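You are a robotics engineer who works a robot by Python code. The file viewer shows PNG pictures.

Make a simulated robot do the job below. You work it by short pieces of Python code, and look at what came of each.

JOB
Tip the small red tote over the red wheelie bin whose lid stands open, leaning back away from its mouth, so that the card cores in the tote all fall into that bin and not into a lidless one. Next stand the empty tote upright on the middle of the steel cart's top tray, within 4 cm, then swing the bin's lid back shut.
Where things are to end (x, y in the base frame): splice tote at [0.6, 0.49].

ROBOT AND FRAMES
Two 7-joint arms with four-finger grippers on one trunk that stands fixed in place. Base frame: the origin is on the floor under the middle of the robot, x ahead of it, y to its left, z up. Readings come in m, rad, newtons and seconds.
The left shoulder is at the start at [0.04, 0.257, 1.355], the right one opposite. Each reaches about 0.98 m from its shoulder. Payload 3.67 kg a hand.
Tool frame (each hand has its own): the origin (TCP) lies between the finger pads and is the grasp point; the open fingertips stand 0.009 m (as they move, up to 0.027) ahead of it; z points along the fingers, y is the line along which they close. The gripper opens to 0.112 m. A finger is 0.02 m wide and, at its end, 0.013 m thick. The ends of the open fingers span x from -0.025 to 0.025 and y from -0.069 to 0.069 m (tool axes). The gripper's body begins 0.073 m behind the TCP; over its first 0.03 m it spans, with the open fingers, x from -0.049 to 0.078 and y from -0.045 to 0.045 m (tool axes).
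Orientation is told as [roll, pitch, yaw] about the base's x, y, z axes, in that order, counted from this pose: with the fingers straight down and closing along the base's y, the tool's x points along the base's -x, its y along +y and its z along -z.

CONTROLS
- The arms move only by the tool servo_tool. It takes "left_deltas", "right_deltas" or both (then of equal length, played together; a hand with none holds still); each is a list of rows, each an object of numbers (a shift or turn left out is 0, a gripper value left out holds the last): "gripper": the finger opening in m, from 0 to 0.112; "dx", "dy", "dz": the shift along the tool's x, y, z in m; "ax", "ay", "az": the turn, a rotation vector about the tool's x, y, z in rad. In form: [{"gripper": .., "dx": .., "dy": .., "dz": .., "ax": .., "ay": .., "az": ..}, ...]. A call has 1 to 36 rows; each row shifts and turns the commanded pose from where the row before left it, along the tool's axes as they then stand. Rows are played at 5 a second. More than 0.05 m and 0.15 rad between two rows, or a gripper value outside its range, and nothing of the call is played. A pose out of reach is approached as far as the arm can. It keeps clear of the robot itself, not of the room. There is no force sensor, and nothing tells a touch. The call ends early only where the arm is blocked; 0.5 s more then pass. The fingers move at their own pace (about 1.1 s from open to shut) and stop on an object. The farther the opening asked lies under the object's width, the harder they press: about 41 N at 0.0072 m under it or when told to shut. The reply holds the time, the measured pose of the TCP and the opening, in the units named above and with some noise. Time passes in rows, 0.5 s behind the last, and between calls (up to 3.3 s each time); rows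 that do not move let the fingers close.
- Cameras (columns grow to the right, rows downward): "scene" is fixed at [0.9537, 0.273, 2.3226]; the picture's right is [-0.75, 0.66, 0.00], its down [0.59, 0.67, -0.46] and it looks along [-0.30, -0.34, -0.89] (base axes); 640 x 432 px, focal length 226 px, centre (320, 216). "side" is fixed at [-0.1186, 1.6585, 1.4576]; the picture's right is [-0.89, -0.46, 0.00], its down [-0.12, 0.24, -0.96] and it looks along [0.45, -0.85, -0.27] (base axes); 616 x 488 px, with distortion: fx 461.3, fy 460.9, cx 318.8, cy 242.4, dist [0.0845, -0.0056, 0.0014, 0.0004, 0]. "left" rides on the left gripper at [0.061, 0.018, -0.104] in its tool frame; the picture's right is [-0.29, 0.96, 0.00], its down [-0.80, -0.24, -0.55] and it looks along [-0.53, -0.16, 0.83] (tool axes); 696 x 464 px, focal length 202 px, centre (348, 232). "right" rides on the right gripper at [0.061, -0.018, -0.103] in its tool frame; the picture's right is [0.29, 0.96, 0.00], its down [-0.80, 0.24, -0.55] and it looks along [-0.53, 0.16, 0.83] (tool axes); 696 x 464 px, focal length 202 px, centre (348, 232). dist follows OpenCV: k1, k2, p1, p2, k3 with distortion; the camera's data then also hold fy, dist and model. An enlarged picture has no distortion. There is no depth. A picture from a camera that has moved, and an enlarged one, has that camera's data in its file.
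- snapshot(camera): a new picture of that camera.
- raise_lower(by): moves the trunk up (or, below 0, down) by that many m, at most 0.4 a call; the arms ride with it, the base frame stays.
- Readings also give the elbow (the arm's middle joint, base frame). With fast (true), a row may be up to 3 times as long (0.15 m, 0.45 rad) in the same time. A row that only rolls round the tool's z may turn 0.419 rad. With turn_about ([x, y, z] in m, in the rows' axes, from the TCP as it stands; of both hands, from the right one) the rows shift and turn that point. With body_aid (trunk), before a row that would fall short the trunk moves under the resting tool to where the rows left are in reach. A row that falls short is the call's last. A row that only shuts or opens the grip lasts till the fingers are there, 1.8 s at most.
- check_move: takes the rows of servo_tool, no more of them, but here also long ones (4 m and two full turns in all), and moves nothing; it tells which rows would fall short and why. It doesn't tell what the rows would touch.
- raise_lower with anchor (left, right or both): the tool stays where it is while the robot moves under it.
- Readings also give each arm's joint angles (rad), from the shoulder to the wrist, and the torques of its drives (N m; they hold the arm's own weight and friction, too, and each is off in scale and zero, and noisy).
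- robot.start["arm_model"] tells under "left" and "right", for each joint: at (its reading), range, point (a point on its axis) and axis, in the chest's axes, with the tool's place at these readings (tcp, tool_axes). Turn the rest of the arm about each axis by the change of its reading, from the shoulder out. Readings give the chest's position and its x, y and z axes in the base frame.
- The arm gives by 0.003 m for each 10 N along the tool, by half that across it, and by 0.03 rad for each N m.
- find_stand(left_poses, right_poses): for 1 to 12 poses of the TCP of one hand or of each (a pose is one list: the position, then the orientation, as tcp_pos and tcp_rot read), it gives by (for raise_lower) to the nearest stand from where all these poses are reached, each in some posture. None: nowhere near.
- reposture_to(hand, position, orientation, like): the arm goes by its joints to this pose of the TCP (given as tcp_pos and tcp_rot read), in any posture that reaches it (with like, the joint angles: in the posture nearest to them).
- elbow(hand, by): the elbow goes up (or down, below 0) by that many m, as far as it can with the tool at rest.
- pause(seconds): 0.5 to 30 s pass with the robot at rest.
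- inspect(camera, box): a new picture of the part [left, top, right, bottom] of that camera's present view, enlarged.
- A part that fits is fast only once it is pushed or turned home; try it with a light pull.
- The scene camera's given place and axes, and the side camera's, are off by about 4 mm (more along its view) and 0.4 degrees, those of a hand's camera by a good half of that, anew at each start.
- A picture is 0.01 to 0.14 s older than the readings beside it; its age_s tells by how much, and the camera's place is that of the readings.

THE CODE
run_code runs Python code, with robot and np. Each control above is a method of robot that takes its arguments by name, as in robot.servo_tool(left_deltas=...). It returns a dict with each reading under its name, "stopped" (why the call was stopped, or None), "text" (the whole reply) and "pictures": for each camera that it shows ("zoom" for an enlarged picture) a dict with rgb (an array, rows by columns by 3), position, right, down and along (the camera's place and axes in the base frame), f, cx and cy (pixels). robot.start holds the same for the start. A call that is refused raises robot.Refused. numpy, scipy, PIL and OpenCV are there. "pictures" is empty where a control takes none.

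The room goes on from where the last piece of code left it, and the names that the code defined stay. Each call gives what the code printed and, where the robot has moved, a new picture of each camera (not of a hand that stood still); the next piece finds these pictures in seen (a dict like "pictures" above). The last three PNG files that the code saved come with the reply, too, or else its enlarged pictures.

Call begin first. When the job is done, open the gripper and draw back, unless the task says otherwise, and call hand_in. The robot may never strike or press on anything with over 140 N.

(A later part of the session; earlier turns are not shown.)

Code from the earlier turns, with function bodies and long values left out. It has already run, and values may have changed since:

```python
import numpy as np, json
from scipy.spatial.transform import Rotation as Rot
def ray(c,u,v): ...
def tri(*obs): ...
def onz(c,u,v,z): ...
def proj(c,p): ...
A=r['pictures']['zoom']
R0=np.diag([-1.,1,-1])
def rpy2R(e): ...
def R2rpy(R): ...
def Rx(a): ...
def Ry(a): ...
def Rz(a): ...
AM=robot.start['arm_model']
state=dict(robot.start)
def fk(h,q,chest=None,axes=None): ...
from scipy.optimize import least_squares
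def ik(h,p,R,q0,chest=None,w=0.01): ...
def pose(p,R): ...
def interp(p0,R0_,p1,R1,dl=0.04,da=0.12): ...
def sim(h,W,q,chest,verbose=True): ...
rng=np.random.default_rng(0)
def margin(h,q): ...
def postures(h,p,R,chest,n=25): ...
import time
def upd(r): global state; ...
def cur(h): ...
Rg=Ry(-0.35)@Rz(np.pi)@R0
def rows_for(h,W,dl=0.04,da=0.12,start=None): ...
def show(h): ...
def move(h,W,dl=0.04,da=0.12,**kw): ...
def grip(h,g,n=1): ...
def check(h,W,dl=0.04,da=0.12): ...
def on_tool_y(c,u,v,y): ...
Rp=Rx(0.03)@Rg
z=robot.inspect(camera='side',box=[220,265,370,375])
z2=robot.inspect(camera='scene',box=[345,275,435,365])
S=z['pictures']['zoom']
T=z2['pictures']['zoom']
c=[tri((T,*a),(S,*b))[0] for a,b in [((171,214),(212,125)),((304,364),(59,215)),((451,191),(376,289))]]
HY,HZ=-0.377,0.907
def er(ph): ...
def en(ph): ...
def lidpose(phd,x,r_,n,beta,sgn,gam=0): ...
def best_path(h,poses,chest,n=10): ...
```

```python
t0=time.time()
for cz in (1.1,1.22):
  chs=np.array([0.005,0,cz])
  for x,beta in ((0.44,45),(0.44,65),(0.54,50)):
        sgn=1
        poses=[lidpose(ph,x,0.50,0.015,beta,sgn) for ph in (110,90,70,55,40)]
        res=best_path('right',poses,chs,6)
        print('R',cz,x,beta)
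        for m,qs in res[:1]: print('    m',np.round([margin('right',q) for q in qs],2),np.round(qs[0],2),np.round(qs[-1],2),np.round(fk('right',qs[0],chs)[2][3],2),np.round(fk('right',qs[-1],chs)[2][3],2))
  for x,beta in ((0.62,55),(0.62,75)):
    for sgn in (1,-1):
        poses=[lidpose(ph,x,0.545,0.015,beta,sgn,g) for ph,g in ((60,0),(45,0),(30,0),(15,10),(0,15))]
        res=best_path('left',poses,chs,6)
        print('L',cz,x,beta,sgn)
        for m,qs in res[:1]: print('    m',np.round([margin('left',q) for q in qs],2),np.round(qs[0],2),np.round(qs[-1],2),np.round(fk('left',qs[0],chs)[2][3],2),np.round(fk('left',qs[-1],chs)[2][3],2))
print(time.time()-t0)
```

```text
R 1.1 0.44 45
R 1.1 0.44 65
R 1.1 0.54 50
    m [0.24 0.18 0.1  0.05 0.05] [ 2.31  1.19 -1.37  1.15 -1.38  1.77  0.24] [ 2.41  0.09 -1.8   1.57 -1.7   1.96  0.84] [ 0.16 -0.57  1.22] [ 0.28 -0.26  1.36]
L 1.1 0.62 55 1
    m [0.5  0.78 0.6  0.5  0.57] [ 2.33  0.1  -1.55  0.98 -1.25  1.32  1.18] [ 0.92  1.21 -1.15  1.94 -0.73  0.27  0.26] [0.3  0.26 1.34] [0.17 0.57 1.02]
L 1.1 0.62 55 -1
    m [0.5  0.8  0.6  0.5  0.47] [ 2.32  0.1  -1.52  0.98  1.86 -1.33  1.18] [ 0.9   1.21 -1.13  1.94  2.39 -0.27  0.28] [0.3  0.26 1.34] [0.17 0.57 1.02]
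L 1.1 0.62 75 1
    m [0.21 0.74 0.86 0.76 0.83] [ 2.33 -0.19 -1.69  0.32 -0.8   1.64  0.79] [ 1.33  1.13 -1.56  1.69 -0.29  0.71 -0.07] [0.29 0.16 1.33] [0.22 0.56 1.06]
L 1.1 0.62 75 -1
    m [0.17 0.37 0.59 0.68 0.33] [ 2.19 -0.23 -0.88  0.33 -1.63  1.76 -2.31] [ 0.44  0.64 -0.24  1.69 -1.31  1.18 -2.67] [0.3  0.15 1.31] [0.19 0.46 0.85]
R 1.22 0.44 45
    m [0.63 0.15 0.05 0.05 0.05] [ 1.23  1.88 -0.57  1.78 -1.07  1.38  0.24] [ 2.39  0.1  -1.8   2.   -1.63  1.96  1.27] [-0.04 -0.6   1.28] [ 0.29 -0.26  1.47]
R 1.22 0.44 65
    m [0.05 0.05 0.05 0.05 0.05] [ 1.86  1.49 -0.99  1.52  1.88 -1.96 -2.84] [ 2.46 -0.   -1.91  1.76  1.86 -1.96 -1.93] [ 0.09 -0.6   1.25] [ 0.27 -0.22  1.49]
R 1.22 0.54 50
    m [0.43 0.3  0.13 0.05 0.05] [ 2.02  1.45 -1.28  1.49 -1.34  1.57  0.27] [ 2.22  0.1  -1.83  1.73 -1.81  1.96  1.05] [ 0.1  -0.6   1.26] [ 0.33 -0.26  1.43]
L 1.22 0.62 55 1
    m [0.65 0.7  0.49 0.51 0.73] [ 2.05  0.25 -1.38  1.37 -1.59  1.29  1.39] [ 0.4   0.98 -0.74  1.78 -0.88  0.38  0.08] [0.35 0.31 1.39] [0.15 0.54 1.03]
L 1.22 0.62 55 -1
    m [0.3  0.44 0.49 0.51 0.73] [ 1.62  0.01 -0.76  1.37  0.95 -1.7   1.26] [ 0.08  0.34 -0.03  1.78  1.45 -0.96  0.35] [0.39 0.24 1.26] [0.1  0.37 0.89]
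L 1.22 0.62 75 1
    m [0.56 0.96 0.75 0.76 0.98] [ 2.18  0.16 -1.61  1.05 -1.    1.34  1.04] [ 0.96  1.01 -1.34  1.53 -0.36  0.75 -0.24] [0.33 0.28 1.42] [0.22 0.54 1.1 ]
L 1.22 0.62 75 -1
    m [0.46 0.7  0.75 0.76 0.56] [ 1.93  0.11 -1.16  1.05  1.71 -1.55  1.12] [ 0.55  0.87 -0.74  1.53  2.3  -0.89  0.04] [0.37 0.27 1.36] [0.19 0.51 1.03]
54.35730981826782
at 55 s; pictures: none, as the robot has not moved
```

```python
def ikm(h,p,R,q0,chest):
    rg=np.array(AM[h]['range']);mid=rg.mean(1);half=(rg[:,1]-rg[:,0])/2
    def f(q):
        pp,RR,_,_=fk(h,q,chest)
        m=np.minimum(q-rg[:,0],rg[:,1]-q)
        return np.r_[(pp-p)*3,Rot.from_matrix(RR@R.T).as_rotvec(),0.03*np.maximum(0,0.7-m),0.002*(q-q0)]
    s=least_squares(f,np.clip(q0,rg[:,0]+0.02,rg[:,1]-0.02),bounds=(rg[:,0]+0.01,rg[:,1]-0.01),max_nfev=30)
    return s.x,np.linalg.norm(s.fun[:6])
for cz in (1.22,1.32):
  chs=np.array([0.005,0,cz])
  for x,beta in ((0.43,40),(0.43,50)):
    q=np.array([1.6,1.7,-0.9,1.7,-1.2,1.45,0.25]);print('R',cz,x,beta)
    for ph,g in ((110,0),(90,0),(70,0),(70,15),(60,15)):
        q,e=ikm('right',*lidpose(ph,x,0.505,0.015,beta,1,g),q,chs)
        pts=fk('right',q,chs)[2]
        print('   ',ph,g,'e %.3f m %.2f'%(e,margin('right',q)),np.round(q,2),np.round(pts[3],2),np.round(pts[5],2))
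  q=np.array([2.1,0.16,-1.5,1.1,-1.2,1.3,1.1]);print('L',cz)
  for ph,g in ((75,-10),(70,0),(60,0),(30,0),(0,15)):
        q,e=ikm('left',*lidpose(ph,0.62,0.545,0.015,70,1,g),q,chs)
        pts=fk('left',q,chs)[2]
        print('   ',ph,g,'e %.3f m %.2f'%(e,margin('left',q)),np.round(q,2),np.round(pts[3],2),np.round(pts[5],2))
```

```text
R 1.22 0.43 40
    110 0 e 0.000 m 0.67 [ 1.47  1.9  -0.76  1.84 -1.12  1.34  0.26] [-0.05 -0.6   1.25] [ 0.26 -0.61  1.51]
    90 0 e 0.000 m 0.33 [ 2.29  1.49 -1.29  2.13 -1.51  1.68  0.64] [ 0.08 -0.6   1.27] [ 0.26 -0.39  1.55]
    70 0 e 0.001 m 0.21 [ 2.5   1.01 -1.56  2.26 -1.61  1.8   0.97] [ 0.17 -0.54  1.39] [ 0.26 -0.17  1.52]
    70 15 e 0.001 m 0.25 [ 2.42  1.11 -1.47  2.26 -1.55  1.69  1.08] [ 0.16 -0.56  1.36] [ 0.26 -0.21  1.53]
    60 15 e 0.001 m 0.25 [ 2.51  0.82 -1.62  2.26 -1.58  1.7   1.24] [ 0.2  -0.49  1.43] [ 0.26 -0.1   1.49]
R 1.22 0.43 50
    110 0 e 0.000 m 0.59 [ 1.    1.95 -0.4   1.72 -0.95  1.42  0.18] [-0.04 -0.59  1.31] [ 0.29 -0.62  1.54]
    90 0 e 0.000 m 0.50 [ 0.49  2.01  0.32  2.02 -1.15  1.46  0.54] [-0.01 -0.57  1.37] [ 0.29 -0.39  1.58]
    70 0 e 0.000 m 0.26 [-0.11  2.3   1.    2.14 -1.28  1.58  0.9 ] [ 0.09 -0.5   1.47] [ 0.29 -0.16  1.55]
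    70 15 e 0.000 m 0.37 [-0.13  2.17  1.02  2.14 -1.22  1.5   0.98] [ 0.09 -0.53  1.44] [ 0.29 -0.2   1.56]
    60 15 e 0.001 m 0.14 [-0.31  2.42  1.19  2.15 -1.28  1.55  1.15] [ 0.14 -0.47  1.49] [ 0.29 -0.09  1.52]
L 1.22
    75 -10 e 0.047 m 0.01 [ 2.25 -0.39 -1.59  0.34 -1.06  1.47  0.94] [0.28 0.09 1.42] [ 0.53 -0.15  1.62]
    70 0 e 0.006 m 0.07 [ 2.29 -0.34 -1.77  0.4  -0.92  1.53  0.89] [0.29 0.11 1.43] [ 0.54 -0.13  1.62]
    60 0 e 0.000 m 0.59 [ 2.19  0.19 -1.6   1.14 -1.09  1.28  1.12] [0.33 0.29 1.42] [ 0.54 -0.01  1.57]
    30 0 e 0.000 m 0.68 [ 1.73  1.02 -1.58  1.84 -0.96  0.68  0.8 ] [0.25 0.54 1.25] [0.54 0.27 1.3 ]
    0 15 e 0.000 m 0.91 [ 0.98  1.05 -1.39  1.6  -0.28  0.62 -0.31] [0.21 0.55 1.11] [0.54 0.37 0.98]
R 1.32 0.43 40
    110 0 e 0.000 m 0.50 [ 2.1   1.99 -1.44  2.01 -1.3   1.31  0.24] [-0.06 -0.59  1.27] [ 0.26 -0.61  1.51]
    90 0 e 0.001 m 0.15 [ 1.34  1.83 -0.6   2.36 -1.49  1.32  0.65] [-0.02 -0.6   1.36] [ 0.26 -0.39  1.55]
    70 0 e 0.001 m 0.03 [ 2.42  1.1  -1.68  2.48 -1.75  1.71  1.11] [ 0.17 -0.56  1.46] [ 0.26 -0.17  1.52]
    70 15 e 0.001 m 0.03 [ 2.35  1.23 -1.59  2.49 -1.7   1.58  1.2 ] [ 0.15 -0.58  1.43] [ 0.26 -0.21  1.53]
    60 15 e 0.001 m 0.06 [ 2.45  0.84 -1.77  2.45 -1.73  1.61  1.42] [ 0.21 -0.5   1.52] [ 0.26 -0.1   1.49]
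R 1.32 0.43 50
    110 0 e 0.000 m 0.61 [ 1.58  1.94 -1.04  1.9  -1.12  1.35  0.18] [-0.06 -0.59  1.34] [ 0.29 -0.62  1.54]
    90 0 e 0.000 m 0.26 [ 0.84  1.91 -0.15  2.25 -1.3   1.36  0.61] [-0.02 -0.59  1.42] [ 0.29 -0.39  1.58]
    70 0 e 0.001 m 0.15 [-0.23  2.22  0.97  2.36 -1.44  1.52  1.08] [ 0.11 -0.52  1.54] [ 0.29 -0.16  1.55]
    70 15 e 0.001 m 0.14 [-0.24  2.06  0.99  2.37 -1.41  1.43  1.13] [ 0.1  -0.55  1.5 ] [ 0.29 -0.2   1.56]
    60 15 e 0.001 m 0.17 [-0.47  2.38  1.18  2.34 -1.47  1.49  1.35] [ 0.18 -0.48  1.56] [ 0.29 -0.09  1.52]
L 1.32
    75 -10 e 0.001 m 0.19 [ 2.12 -0.22 -1.59  0.76 -1.19  1.32  1.12] [0.33 0.15 1.5 ] [ 0.54 -0.16  1.63]
    70 0 e 0.001 m 0.30 [ 2.15 -0.1  -1.65  0.91 -1.17  1.35  1.12] [0.33 0.19 1.51] [ 0.54 -0.13  1.62]
    60 0 e 0.000 m 0.69 [ 2.06  0.29 -1.62  1.38 -1.24  1.14  1.23] [0.35 0.33 1.48] [ 0.54 -0.01  1.57]
    30 0 e 0.000 m 0.66 [ 1.51  1.03 -1.55  1.85 -1.03  0.57  0.7 ] [0.25 0.54 1.31] [0.54 0.27 1.3 ]
    0 15 e 0.000 m 1.13 [ 0.63  0.87 -1.07  1.38 -0.49  0.73 -0.35] [0.2  0.51 1.13] [0.54 0.37 0.98]
at 55 s; pictures: none, as the robot has not moved
```

```python
r=upd(robot.raise_lower(by=0.16));show('right')
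pG,RG=lidpose(110,0.43,0.505,0.015,48,1)
pre=pG-0.15*RG[:,2]
q,e=ikm('right',pre+[0,0,0.16],RG,np.array([1.7,1.7,-0.9,1.7,-1.2,1.45,0.25]),np.array(state['chest position']));print(pre,q,e)
q0=np.array(state['right_joint angles'])
for t in np.linspace(0,1,7):
    pp,_,pts,_=fk('right',q0+(q-q0)*t);print(np.round(pp,2),np.round(pts[3],2))
r=upd(robot.reposture_to(hand='right',position=(pre+[0,0,0.16]).tolist(),orientation=R2rpy(RG).tolist(),like=q.tolist()));show('right')
```

```text
right t 57.8 pos [0.4031, -0.1498, 1.6022] rot [-0.001, 0.003, 0.0] gap 0.1121 
   q [2.625, 0.639, -1.777, 1.552, -0.709, 2.004, -2.121] tau [15.04, -2.63, 9.11, -8.93, 0.03, 0.12, 0.14] elb [0.1945, -0.4413, 1.6366] chest [0.0053, 0.0016, 1.3771] stopped None
[ 0.3296 -0.6019  1.4812] [ 0.9409  2.0901 -0.1987  1.4895 -0.8073  1.6543  0.0865] 0.00039511528128853107
[ 0.4  -0.15  1.6 ] [ 0.2  -0.44  1.64]
[ 0.43 -0.21  1.6 ] [ 0.22 -0.51  1.55]
[ 0.46 -0.3   1.58] [ 0.2  -0.56  1.47]
[ 0.45 -0.41  1.56] [ 0.13 -0.59  1.42]
[ 0.42 -0.52  1.55] [ 0.05 -0.61  1.4 ]
[ 0.37 -0.59  1.57] [-0.03 -0.6   1.43]
[ 0.33 -0.6   1.64] [-0.08 -0.56  1.5 ]
Traceback (most recent call last):
  File "code25", line 9, in <module>
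    r=upd(robot.reposture_to(hand='right',position=(pre+[0,0,0.16]).tolist(),orientation=R2rpy(RG).tolist(),like=q.tolist()));show('right')
          ~~~~~~~~~~~~~~~~~~^^^^^^^^^^^^^^^^^^^^^^^^^^^^^^^^^^^^^^^^^^^^^^^^^^^^^^^^^^^^^^^^^^^^^^^^^^^^^^^^^^^^^^^^^^^^^^^^
Refused: it found no way there; nothing moved
at 58 s; pictures: scene, right, left, side
```

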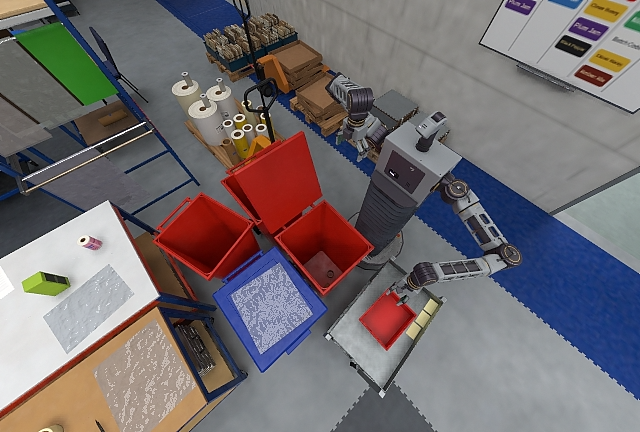

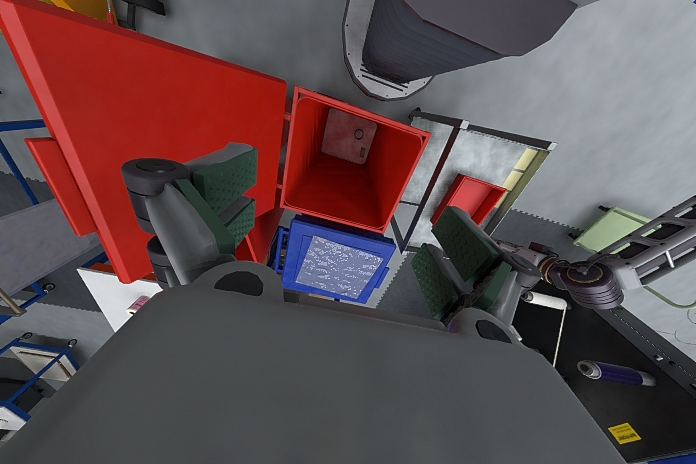

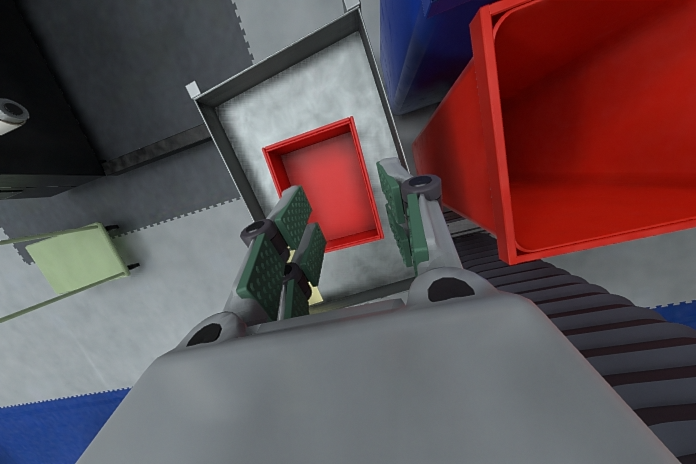

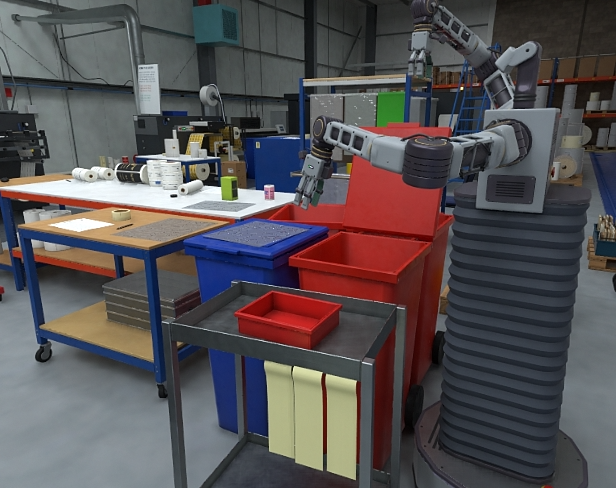

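```python
p,R=cur('right')
for s in (1,-1):
    W=[(p,R@Rz(s*1.4)),([0.38,-0.3,1.62],Ry(-0.3)@R@Rz(s*2.8)),(pre+[0,0,0.16],RG)]
    print(s);sim('right',W,np.array(state['right_joint angles']),np.array(state['chest position']))
    print(robot.check_move(right_deltas=rows_for('right',W,0.1,0.3))['text'])
```

```text
1
  err 0.000 [ 2.92  0.52 -2.2   1.55 -0.51  1.86 -0.94] elb [ 0.13 -0.41  1.68] wr [ 0.4  -0.15  1.82]
  err 0.011 [ 2.92  1.   -1.97  1.76 -0.93  1.96  0.43] elb [ 0.1  -0.53  1.59] wr [ 0.32 -0.3   1.83]
  err 0.094 [ 1.01  1.9  -0.07  1.49 -1.    1.79  0.19] elb [-0.04 -0.59  1.47] wr [ 0.18 -0.66  1.8 ]
right hand would fall short: row 12, 13, 14 (row 12: joint 1, 6 at its end (1 is at the shoulder); short by 0.05 m and 0.105 rad; another posture of the arm reaches the last pose; with body_aid the robot looks for a place from which the rows are in reach)
-1
  err 0.340 [ 2.23  0.7  -1.25  1.81 -0.83  1.96 -2.95] elb [ 0.26 -0.46  1.56] wr [ 0.34 -0.13  1.78]
  err 1.236 [ 1.81  0.18 -0.05  2.4  -0.08  1.96 -2.95] elb [ 0.37 -0.32  1.49] wr [ 0.04 -0.25  1.71]
  err 0.301 [ 2.92 -0.05  1.67  1.49  1.03  1.81 -1.16] elb [ 0.12 -0.27  1.72] wr [ 0.18 -0.66  1.8 ]
right hand would fall short: row 4, 5, 6, 7, 8, 9, 10, 11, 12, 13, 14 (row 4: joint 6, 7 at its end (1 is at the shoulder); short by 0.002 m and 0.209 rad; another posture of the arm reaches the last pose; with body_aid the robot looks for a place from which the rows are in reach)
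at 58 s; pictures: scene, side
```

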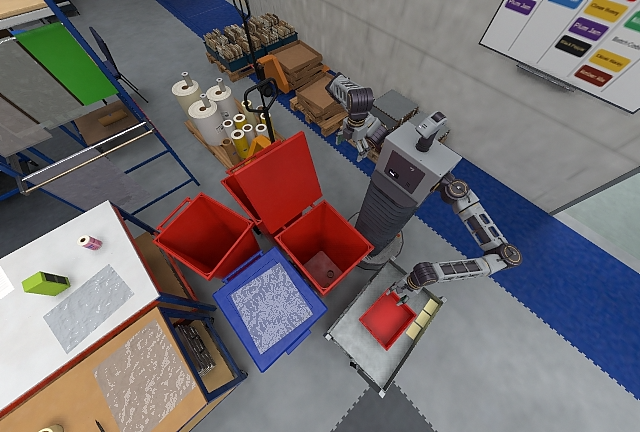

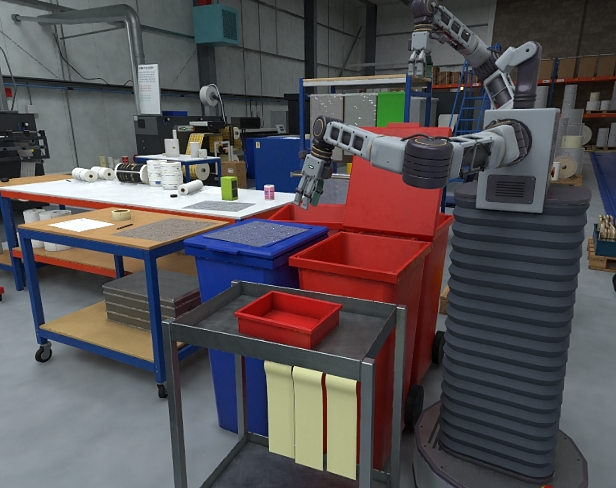

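```python
chs=np.array(state['chest position'])
q1,e=ik('right',pre+[0,0,0.13],RG,np.array([1.6,1.8,-0.8,1.6,-1.1,1.6,0.15]),chs,w=0.002);print(q1,e)
q0=np.array(state['right_joint angles'])
for t in np.linspace(0,1,7):
    pp,_,pts,_=fk('right',q0+(q1-q0)*t);print(np.round(pp,2),np.round(pts[3],2))
qm=q0+(q1-q0)*0.6;pm,Rm,_,_=fk('right',qm)
try:
    r=upd(robot.reposture_to(hand='right',position=pm.tolist(),orientation=R2rpy(Rm).tolist(),like=qm.tolist()));show('right')
    r=upd(robot.reposture_to(hand='right',position=(pre+[0,0,0.13]).tolist(),orientation=R2rpy(RG).tolist(),like=q1.tolist()));show('right')
except robot.Refused as ex: print('refused',ex)
```

```text
[ 1.6924  1.6762 -0.5527  1.5765 -1.2238  1.9472  0.2885] 6.84315118006807e-06
[ 0.4  -0.15  1.6 ] [ 0.2  -0.44  1.64]
[ 0.42 -0.2   1.61] [ 0.21 -0.49  1.59]
[ 0.43 -0.27  1.62] [ 0.2  -0.53  1.53]
[ 0.43 -0.35  1.62] [ 0.17 -0.57  1.48]
[ 0.42 -0.44  1.61] [ 0.13 -0.59  1.44]
[ 0.39 -0.53  1.61] [ 0.08 -0.6   1.41]
[ 0.33 -0.6   1.61] [ 0.02 -0.61  1.4 ]
refused it found no way there; nothing moved
at 58 s; pictures: scene, side
```

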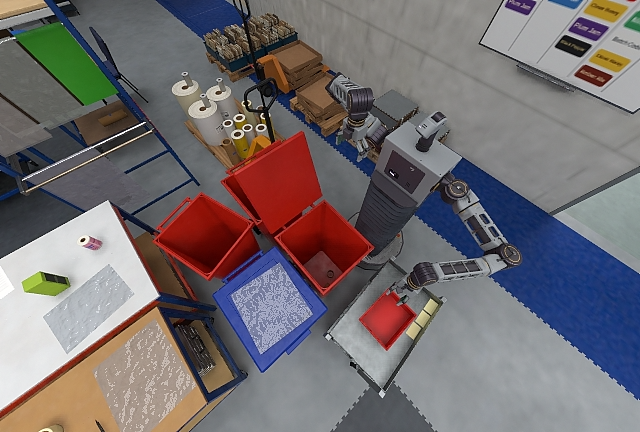

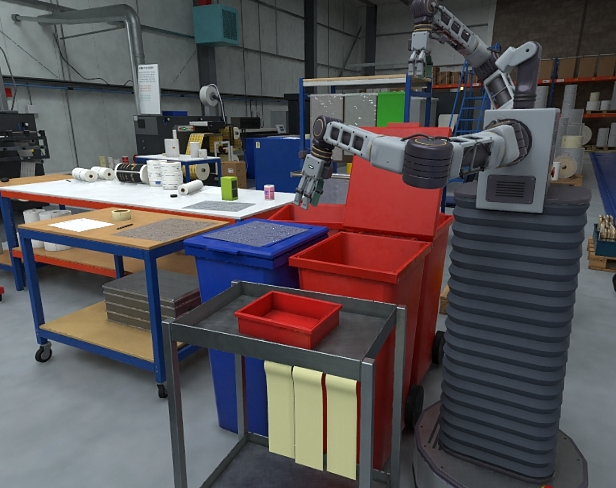

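```python
p,R=cur('right')
W=[([0.45,-0.22,1.60],Ry(-0.45)@R)]
print(robot.check_move(right_deltas=rows_for('right',W))['text'])
r=move('right',W)
q1,e=ik('right',pre+[0,0,0.12],RG,np.array([1.2,1.95,-0.4,1.6,-1.0,1.6,0.15]),chs,w=0.002);print(q1,e)
q0=np.array(state['right_joint angles'])
for t in np.linspace(0,1,7):
    pp,_,pts,_=fk('right',q0+(q1-q0)*t);print(np.round(pp,2),np.round(pts[3],2))
try:
    r=upd(robot.reposture_to(hand='right',position=(pre+[0,0,0.12]).tolist(),orientation=R2rpy(RG).tolist(),like=q1.tolist()));show('right')
except robot.Refused as ex: print('refused',ex)
```

```text
every row is in reach
right t 59.8 pos [0.4477, -0.2218, 1.6031] rot [-0.002, -0.448, 0.001] gap 0.1121 
   q [2.686, 0.885, -1.775, 1.78, -1.098, 1.794, -2.236] tau [12.5, -5.79, 8.99, -7.9, -0.62, -0.32, 0.12] elb [0.155, -0.5088, 1.5961] chest [0.0053, 0.001, 1.3788] stopped None
[ 1.2139  1.9773 -0.3746  1.6036 -0.9446  1.6868  0.1506] 5.228934843727272e-07
[ 0.44 -0.22  1.61] [ 0.16 -0.51  1.6 ]
[ 0.46 -0.27  1.59] [ 0.17 -0.55  1.53]
[ 0.46 -0.34  1.58] [ 0.15 -0.58  1.47]
[ 0.45 -0.42  1.56] [ 0.11 -0.6   1.42]
[ 0.42 -0.5   1.55] [ 0.05 -0.61  1.4 ]
[ 0.38 -0.57  1.57] [-0.02 -0.6   1.41]
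[ 0.33 -0.6   1.6 ] [-0.07 -0.58  1.45]
refused it found no way there; nothing moved
at 60 s; pictures: scene, right, side
```

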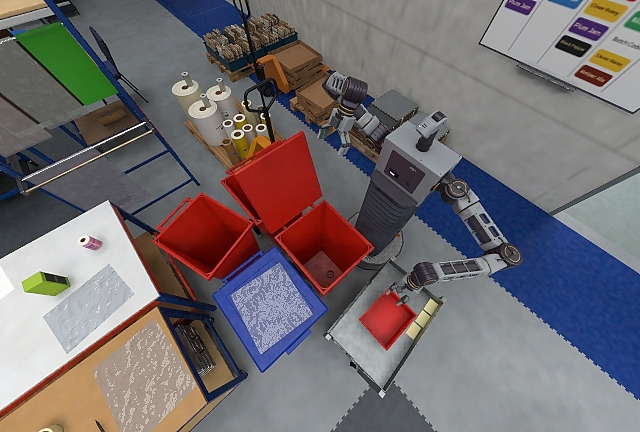

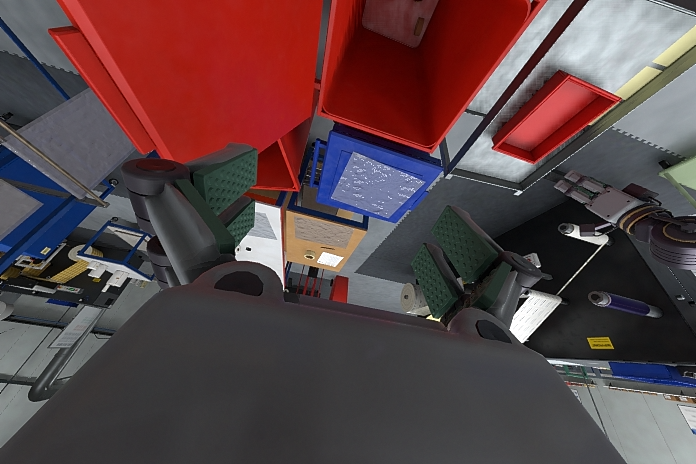

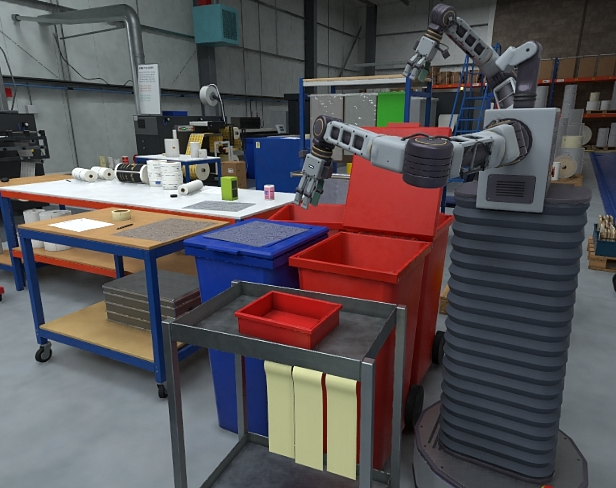

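```python
p,R=cur('right')
Ra=Ry(-1.0)@R0
W=[([0.52,-0.36,1.60],Ra),([0.52,-0.36,1.60],Ra@Rz(1.4)),([0.50,-0.45,1.60],Ra@Rz(2.8)),([0.40,-0.60,1.58],RG)]
sim('right',W,np.array(state['right_joint angles']),np.array(state['chest position']))
print(robot.check_move(right_deltas=rows_for('right',W,0.08,0.25))['text'])
```

```text
err 0.000 [ 2.67  1.31 -1.83  2.01 -1.62  1.41 -2.45] elb [ 0.1  -0.59  1.48] wr [ 0.33 -0.36  1.72]
  err 0.000 [ 2.66  1.31 -1.82  2.01 -1.62  1.41 -1.05] elb [ 0.1  -0.59  1.48] wr [ 0.33 -0.36  1.72]
  err 0.000 [ 2.69  1.48 -1.8   1.95 -1.6   1.46  0.13] elb [ 0.08 -0.6   1.43] wr [ 0.31 -0.45  1.72]
  err 0.000 [ 2.77  1.62 -1.72  1.58 -1.32  1.85  0.27] elb [ 0.05 -0.61  1.39] wr [ 0.25 -0.66  1.73]
every row is in reach
at 60 s; pictures: scene, side
```

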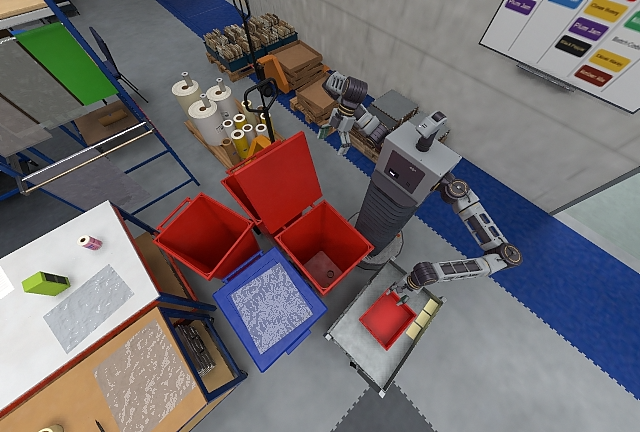

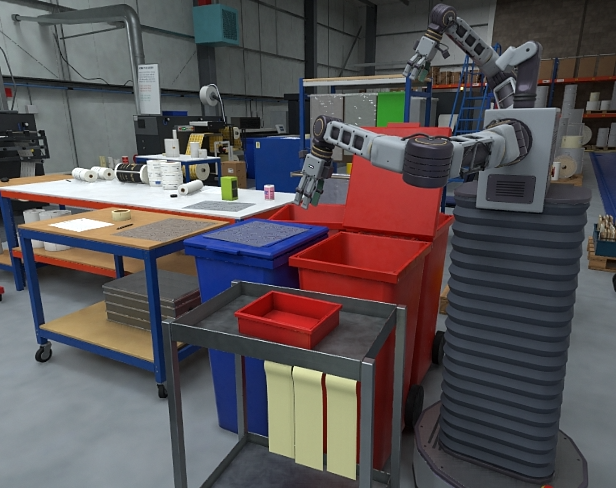

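```python
r=move('right',W,dl=0.035,da=0.13)
```

```text
right t 67.3 pos [0.4002, -0.5987, 1.5791] rot [-0.46, 0.68, 2.834] gap 0.1121 
   q [2.503, 1.628, -1.466, 1.595, -1.307, 1.84, 0.283] tau [6.1, -17.36, 8.64, 0.33, 0.12, -1.11, 0.21] elb [0.0455, -0.6098, 1.3909] chest [0.0036, -0.0008, 1.3805] stopped None
at 67 s; pictures: scene, right, side
```

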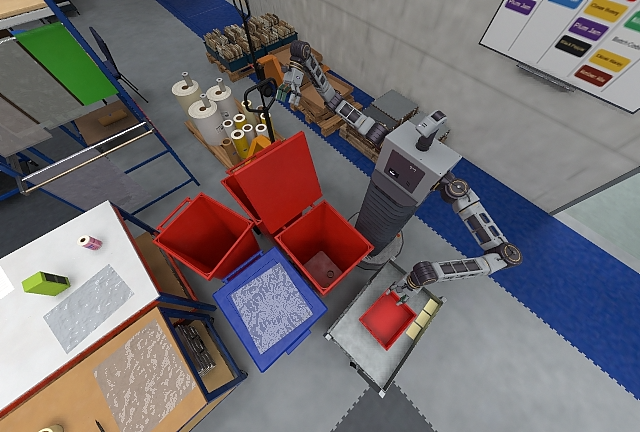

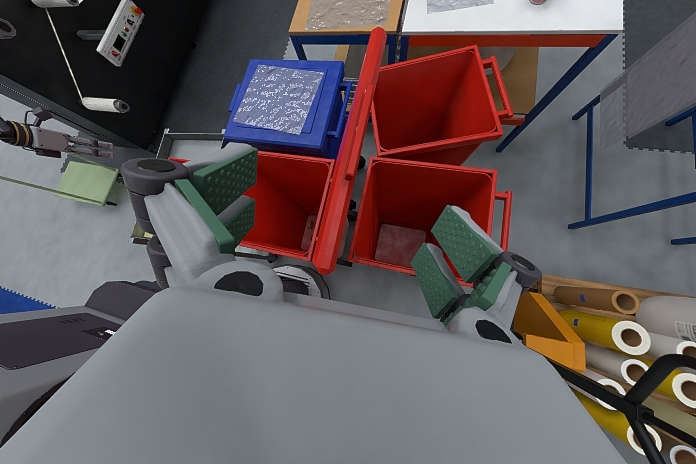

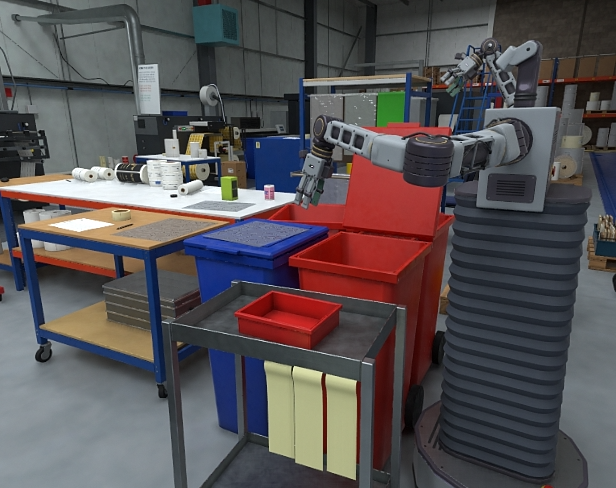

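```python
V1=robot.inspect(camera='right',box=[260,10,440,290])['pictures']['zoom']
r=upd(robot.raise_lower(by=-0.07));show('right')
r=upd(robot.raise_lower(by=-0.09,anchor='right'));show('right');show('left')
r=move('right',[(pG-0.125*RG[:,2],RG)],dl=0.025)
V2=robot.inspect(camera='right',box=[230,0,500,310])['pictures']['zoom']
```

```text
right t 68.7 pos [0.3999, -0.5997, 1.51] rot [-0.461, 0.68, 2.835] gap 0.1121 
   q [2.519, 1.618, -1.475, 1.585, -1.307, 1.845, 0.283] tau [6.54, -17.8, 8.07, 0.36, 0.04, -1.24, 0.14] elb [0.0469, -0.6048, 1.3191] chest [0.0044, -0.0003, 1.307] stopped None
right t 70.7 pos [0.3997, -0.5994, 1.5105] rot [-0.461, 0.679, 2.836] gap 0.1121 
   q [2.635, 1.381, -1.482, 1.316, -1.335, 1.957, 0.278] tau [7.44, -18.41, 6.53, 0.66, 0.01, -1.29, 0.18] elb [0.0838, -0.5974, 1.3028] chest [0.0039, -0.0012, 1.2172] stopped None
left t 70.7 pos [0.5813, 0.4003, 1.0513] rot [-0.003, 0.346, 3.135] gap 0.0497 
   q [1.253, 1.316, -1.11, 1.916, -1.784, 1.449, 0.571] tau [17.01, 5.03, 13.75, 0.23, -0.34, -0.61, 0.11] elb [0.1547, 0.5893, 1.1951] chest [0.0039, -0.0012, 1.2172] stopped None
right t 71.8 pos [0.3475, -0.5954, 1.4612] rot [-0.451, 0.684, 2.848] gap 0.1121 
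   q [2.635, 1.574, -1.433, 1.548, -1.3, 1.997, 0.323] tau [4.73, -19.16, 6.02, 0.01, 0.21, -1.16, 0.06] elb [0.0513, -0.6075, 1.2431] chest [0.0034, -0.0013, 1.2172] stopped None
at 72 s; pictures: scene, right, left, side, 081_zoom.png, 085_zoom.png
```

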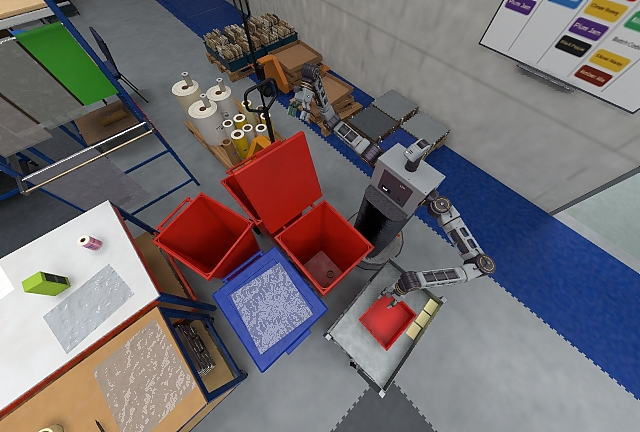

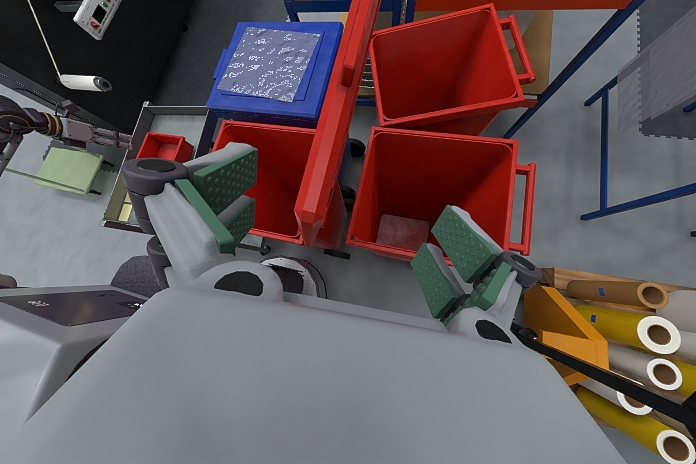

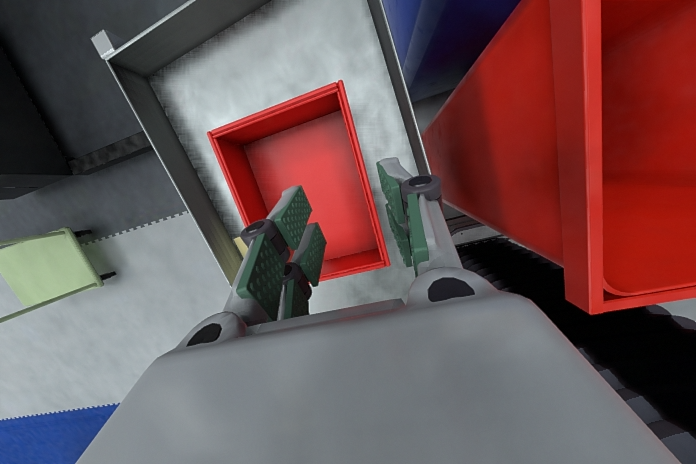

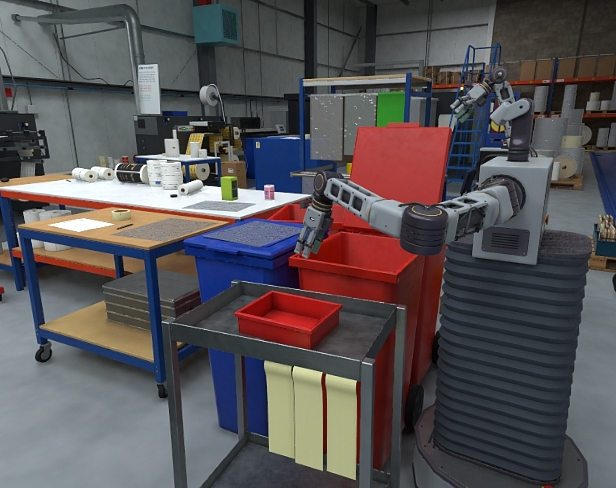

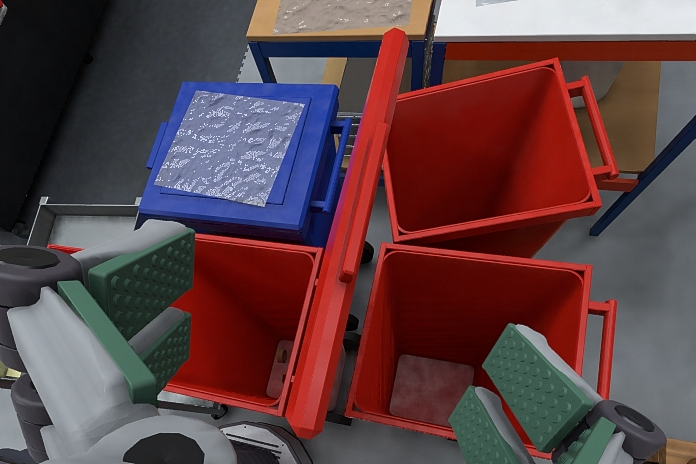

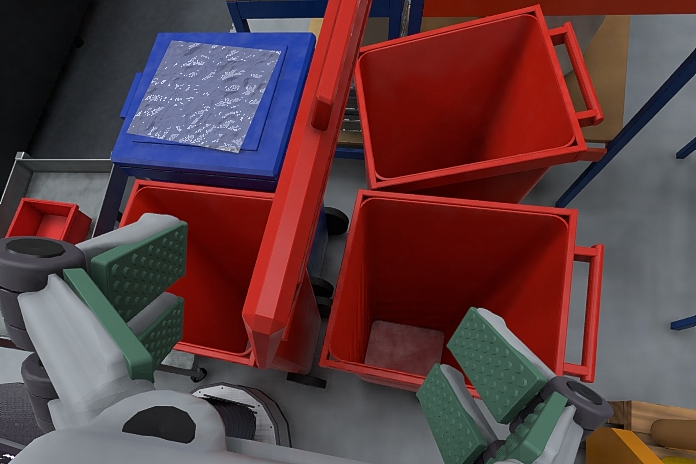

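```python
def lc(p,phd=110):
    ph=np.radians(phd);d=np.array(p)-[0,HY,HZ];return np.array([d[0],d@er(ph),d@en(ph)])
for nm,a,b in [('corner under',(285,420),(241,316)),('corner top',(323,430),(286,326)),('flat a',(294,424),(254,315)),('flat b',(314,428),(275,319)),('tab tip a',(339,270),(316,94)),('tab tip b',(353,273),(332,97)),('tab base',(338,279),(310,125))]:
    p_,e=tri((V1,*a),(V2,*b));print(nm,p_,e,lc(p_))
def onx(c,u,v,x):
    o,d=ray(c,u,v);return o+d*(x-o[0])/d[0]
for uv in [(257,366),(270,369)]: print(onx(V2,*uv,0.36),lc(onx(V2,*uv,0.36)))
# lidless bin behind: rim and bar
print('rim',tri((V1,592,266),(V2,578,209)),'bar',tri((V1,612,300),(V2,598,245)))
z=robot.inspect(camera='right',box=[190,0,370,130])
z2=robot.inspect(camera='side',box=[410,205,470,260])
z3=robot.inspect(camera='side',box=[175,205,335,290])
```

```text
corner under [ 0.3675 -0.5161  1.3774] [0.0002, 0.0002] [ 0.3675  0.4896 -0.0302]
corner top [ 0.3655 -0.555   1.3835] [0.0016, 0.0016] [0.3655 0.5086 0.0043]
flat a [ 0.3664 -0.5309  1.3907] [0.0011, 0.0011] [ 0.3664  0.5072 -0.0208]
flat b [ 0.3661 -0.5496  1.3947] [0.0009, 0.0009] [ 0.3661  0.5173 -0.0047]
tab tip a [ 0.5067 -0.5491  1.4259] [0.0007, 0.0007] [ 0.5067  0.5465 -0.0158]
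tab tip b [ 0.5058 -0.5608  1.4252] [0.0005, 0.0005] [ 0.5058  0.5498 -0.0045]
tab base [ 0.5087 -0.5418  1.4021] [0.0009, 0.0009] [ 0.5087  0.5216 -0.0145]
[ 0.36   -0.371   0.9563] [ 0.36    0.0442 -0.0225]
[ 0.36   -0.3983  0.948 ] [0.36   0.0459 0.006 ]
rim (array([ 0.8422, -0.9834,  0.9188]), [0.0005, 0.0005]) bar (array([ 0.7808, -1.0449,  0.8896]), [0.0005, 0.0005])
at 72 s; pictures: 087_zoom.png, 088_zoom.png, 089_zoom.png
```

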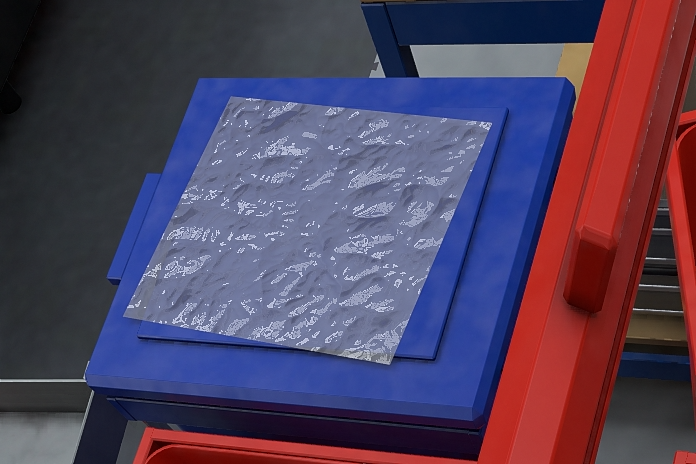

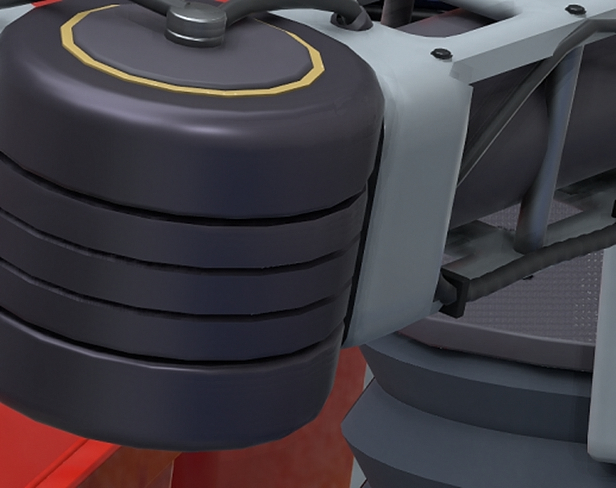

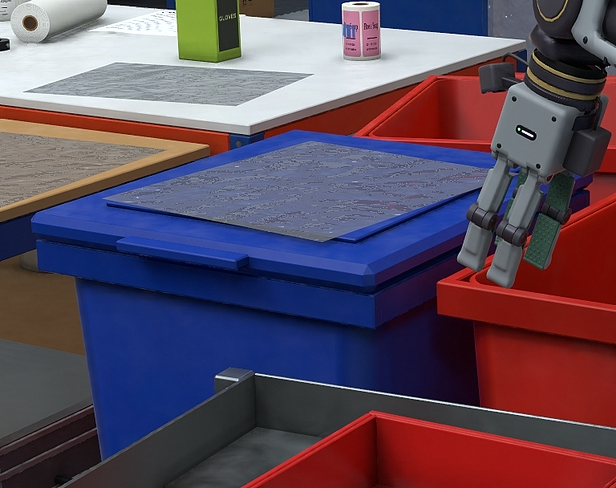

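```python
HY,HZ=-0.367,0.919
for nm,a,b in [('corner under',(285,420),(241,316)),('corner top',(323,430),(286,326)),('flat a',(294,424),(254,315)),('flat b',(314,428),(275,319)),('tab tip a',(339,270),(316,94)),('tab tip b',(353,273),(332,97)),('tab base',(338,279),(310,125))]:
    p_,e=tri((V1,*a),(V2,*b));print(nm,lc(p_))
pG,RG=lidpose(110,0.43,0.497,0.0,48,1)
W=[(pG-0.09*RG[:,2],RG),(pG,RG)]+[lidpose(ph,0.43,0.497,0,48,1) for ph in (100,90,80,70,60)]
print(robot.check_move(right_deltas=rows_for('right',W,0.05,0.15))['text'])
sim('right',W,np.array(state['right_joint angles']),np.array(state['chest position']))
```

```text
corner under [ 0.3675  0.4818 -0.0167]
corner top [0.3655 0.5008 0.0178]
flat a [ 0.3664  0.4994 -0.0073]
flat b [0.3661 0.5095 0.0088]
tab tip a [ 0.5067  0.5386 -0.0023]
tab tip b [0.5058 0.542  0.009 ]
tab base [ 0.5087  0.5137 -0.001 ]
every row is in reach
  err 0.000 [ 2.6   1.59 -1.47  1.66 -1.27  1.9   0.4 ] elb [ 0.05 -0.61  1.24] wr [ 0.22 -0.62  1.6 ]
  err 0.000 [ 2.51  1.65 -1.58  1.78 -1.29  1.7   0.4 ] elb [ 0.04 -0.61  1.22] wr [ 0.28 -0.59  1.54]
  err 0.000 [ 2.53  1.53 -1.56  1.93 -1.36  1.73  0.55] elb [ 0.07 -0.61  1.26] wr [ 0.28 -0.48  1.57]
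  err 0.000 [ 2.54  1.36 -1.56  2.04 -1.41  1.77  0.7 ] elb [ 0.1  -0.59  1.31] wr [ 0.28 -0.37  1.58]
  err 0.000 [ 2.55  1.14 -1.58  2.11 -1.45  1.8   0.85] elb [ 0.14 -0.56  1.36] wr [ 0.28 -0.25  1.57]
  err 0.000 [ 2.54  0.88 -1.62  2.14 -1.48  1.84  1.  ] elb [ 0.18 -0.51  1.42] wr [ 0.28 -0.14  1.54]
  err 0.000 [ 2.52  0.6  -1.67  2.11 -1.5   1.88  1.13] elb [ 0.22 -0.43  1.47] wr [ 0.28 -0.04  1.49]
at 72 s; pictures: scene, side
```

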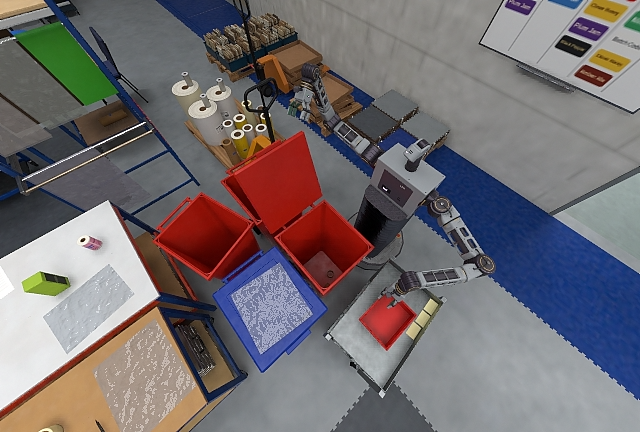

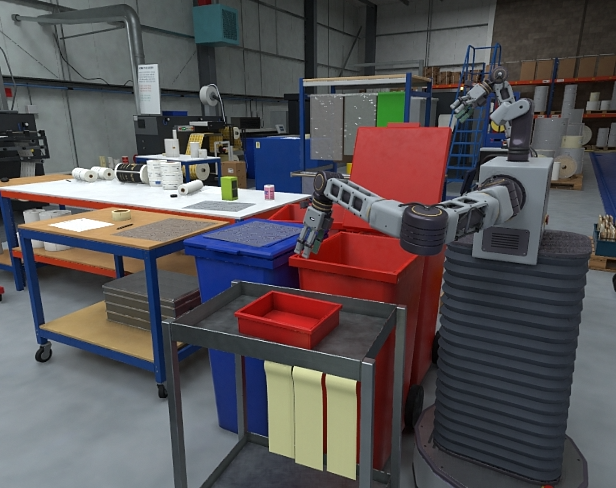

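```python
r=move('right',[(pG-0.09*RG[:,2],RG,0.085),(pG,RG)],dl=0.015)
V3=robot.inspect(camera='right',box=[200,0,520,320])['pictures']['zoom']
z=robot.inspect(camera='side',box=[380,80,490,170])
```

```text
right t 74.9 pos [0.4295, -0.5381, 1.3874] rot [-0.453, 0.68, 2.848] gap 0.085 
   q [2.459, 1.656, -1.52, 1.778, -1.288, 1.705, 0.396] tau [7.23, -16.62, 9.57, -1.98, -0.07, -1.31, 0.22] elb [0.0405, -0.607, 1.2218] chest [0.0038, -0.0011, 1.2172] stopped None
at 75 s; pictures: scene, right, side, 093_zoom.png, 094_zoom.png
```

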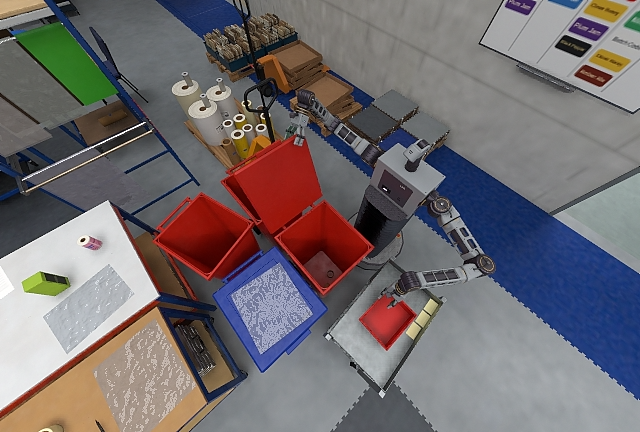

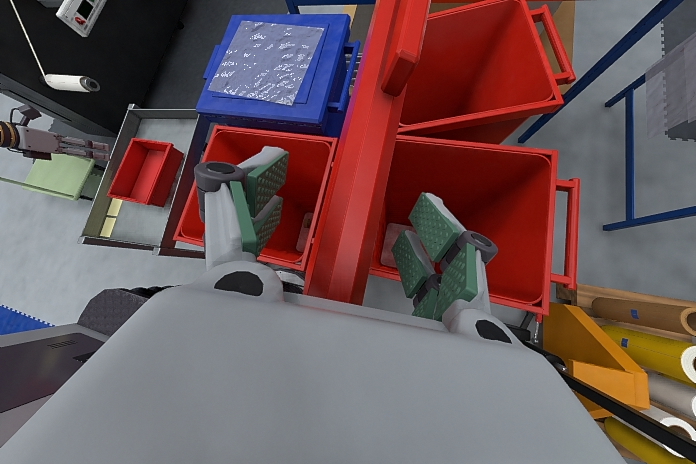

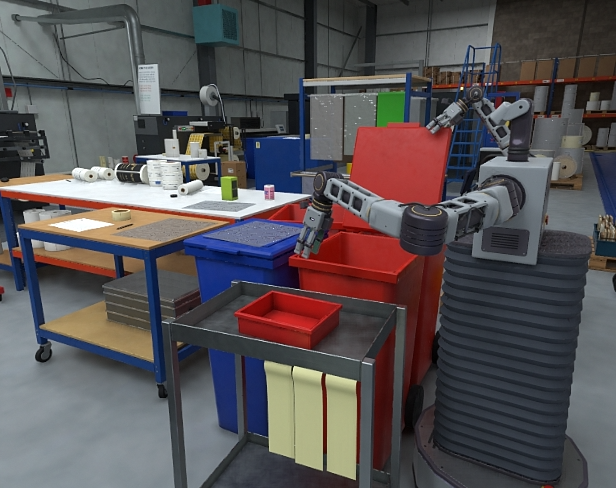

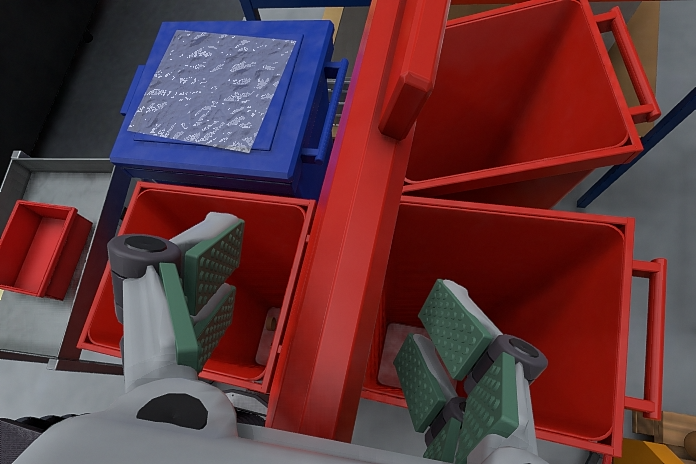

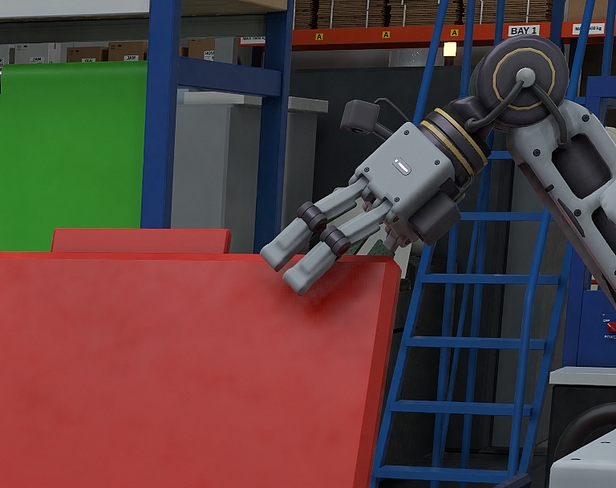

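```python
def tool(h,p):
    pp,R=cur(h);return R.T@(np.array(p)-pp)
def tabpt(c,u,v,x=0.507):
    return onx(c,u,v,x)
p_=tabpt(V3,400,75);p2_=tabpt(V3,432,82);print('tab',p_,p2_,lc(p_),lc(p2_))
tab110=(p_+p2_)/2
r=grip('right',0.044,2)
r=move('right',[lidpose(ph,0.43,0.495,0,48,1) for ph in (107.5,105,102.5,100,97.5,95)],dl=0.012)
V4=robot.inspect(camera='right',box=[200,0,520,320])['pictures']['zoom']
```

```text
tab [ 0.507  -0.549   1.4248] [ 0.507  -0.5595  1.4229] [ 0.507   0.5375 -0.002 ] [0.507  0.5393 0.0085]
right t 75.8 pos [0.4296, -0.5384, 1.3874] rot [-0.455, 0.675, 2.846] gap 0.044 
   q [2.457, 1.655, -1.518, 1.773, -1.285, 1.709, 0.398] tau [7.34, -16.14, 10.03, -1.46, -0.03, -1.21, 0.2] elb [0.0401, -0.6094, 1.2205] chest [0.0038, -0.001, 1.2172] stopped None
right t 78.8 pos [0.4297, -0.4097, 1.412] rot [-0.118, 0.734, 3.061] gap 0.044 
   q [2.426, 1.457, -1.429, 2.004, -1.396, 1.761, 0.632] tau [9.17, -11.34, 8.94, -5.1, -0.51, -1.04, 0.07] elb [0.0849, -0.602, 1.2759] chest [0.0041, -0.0004, 1.217] stopped None
at 79 s; pictures: scene, right, side, 098_zoom.png
```

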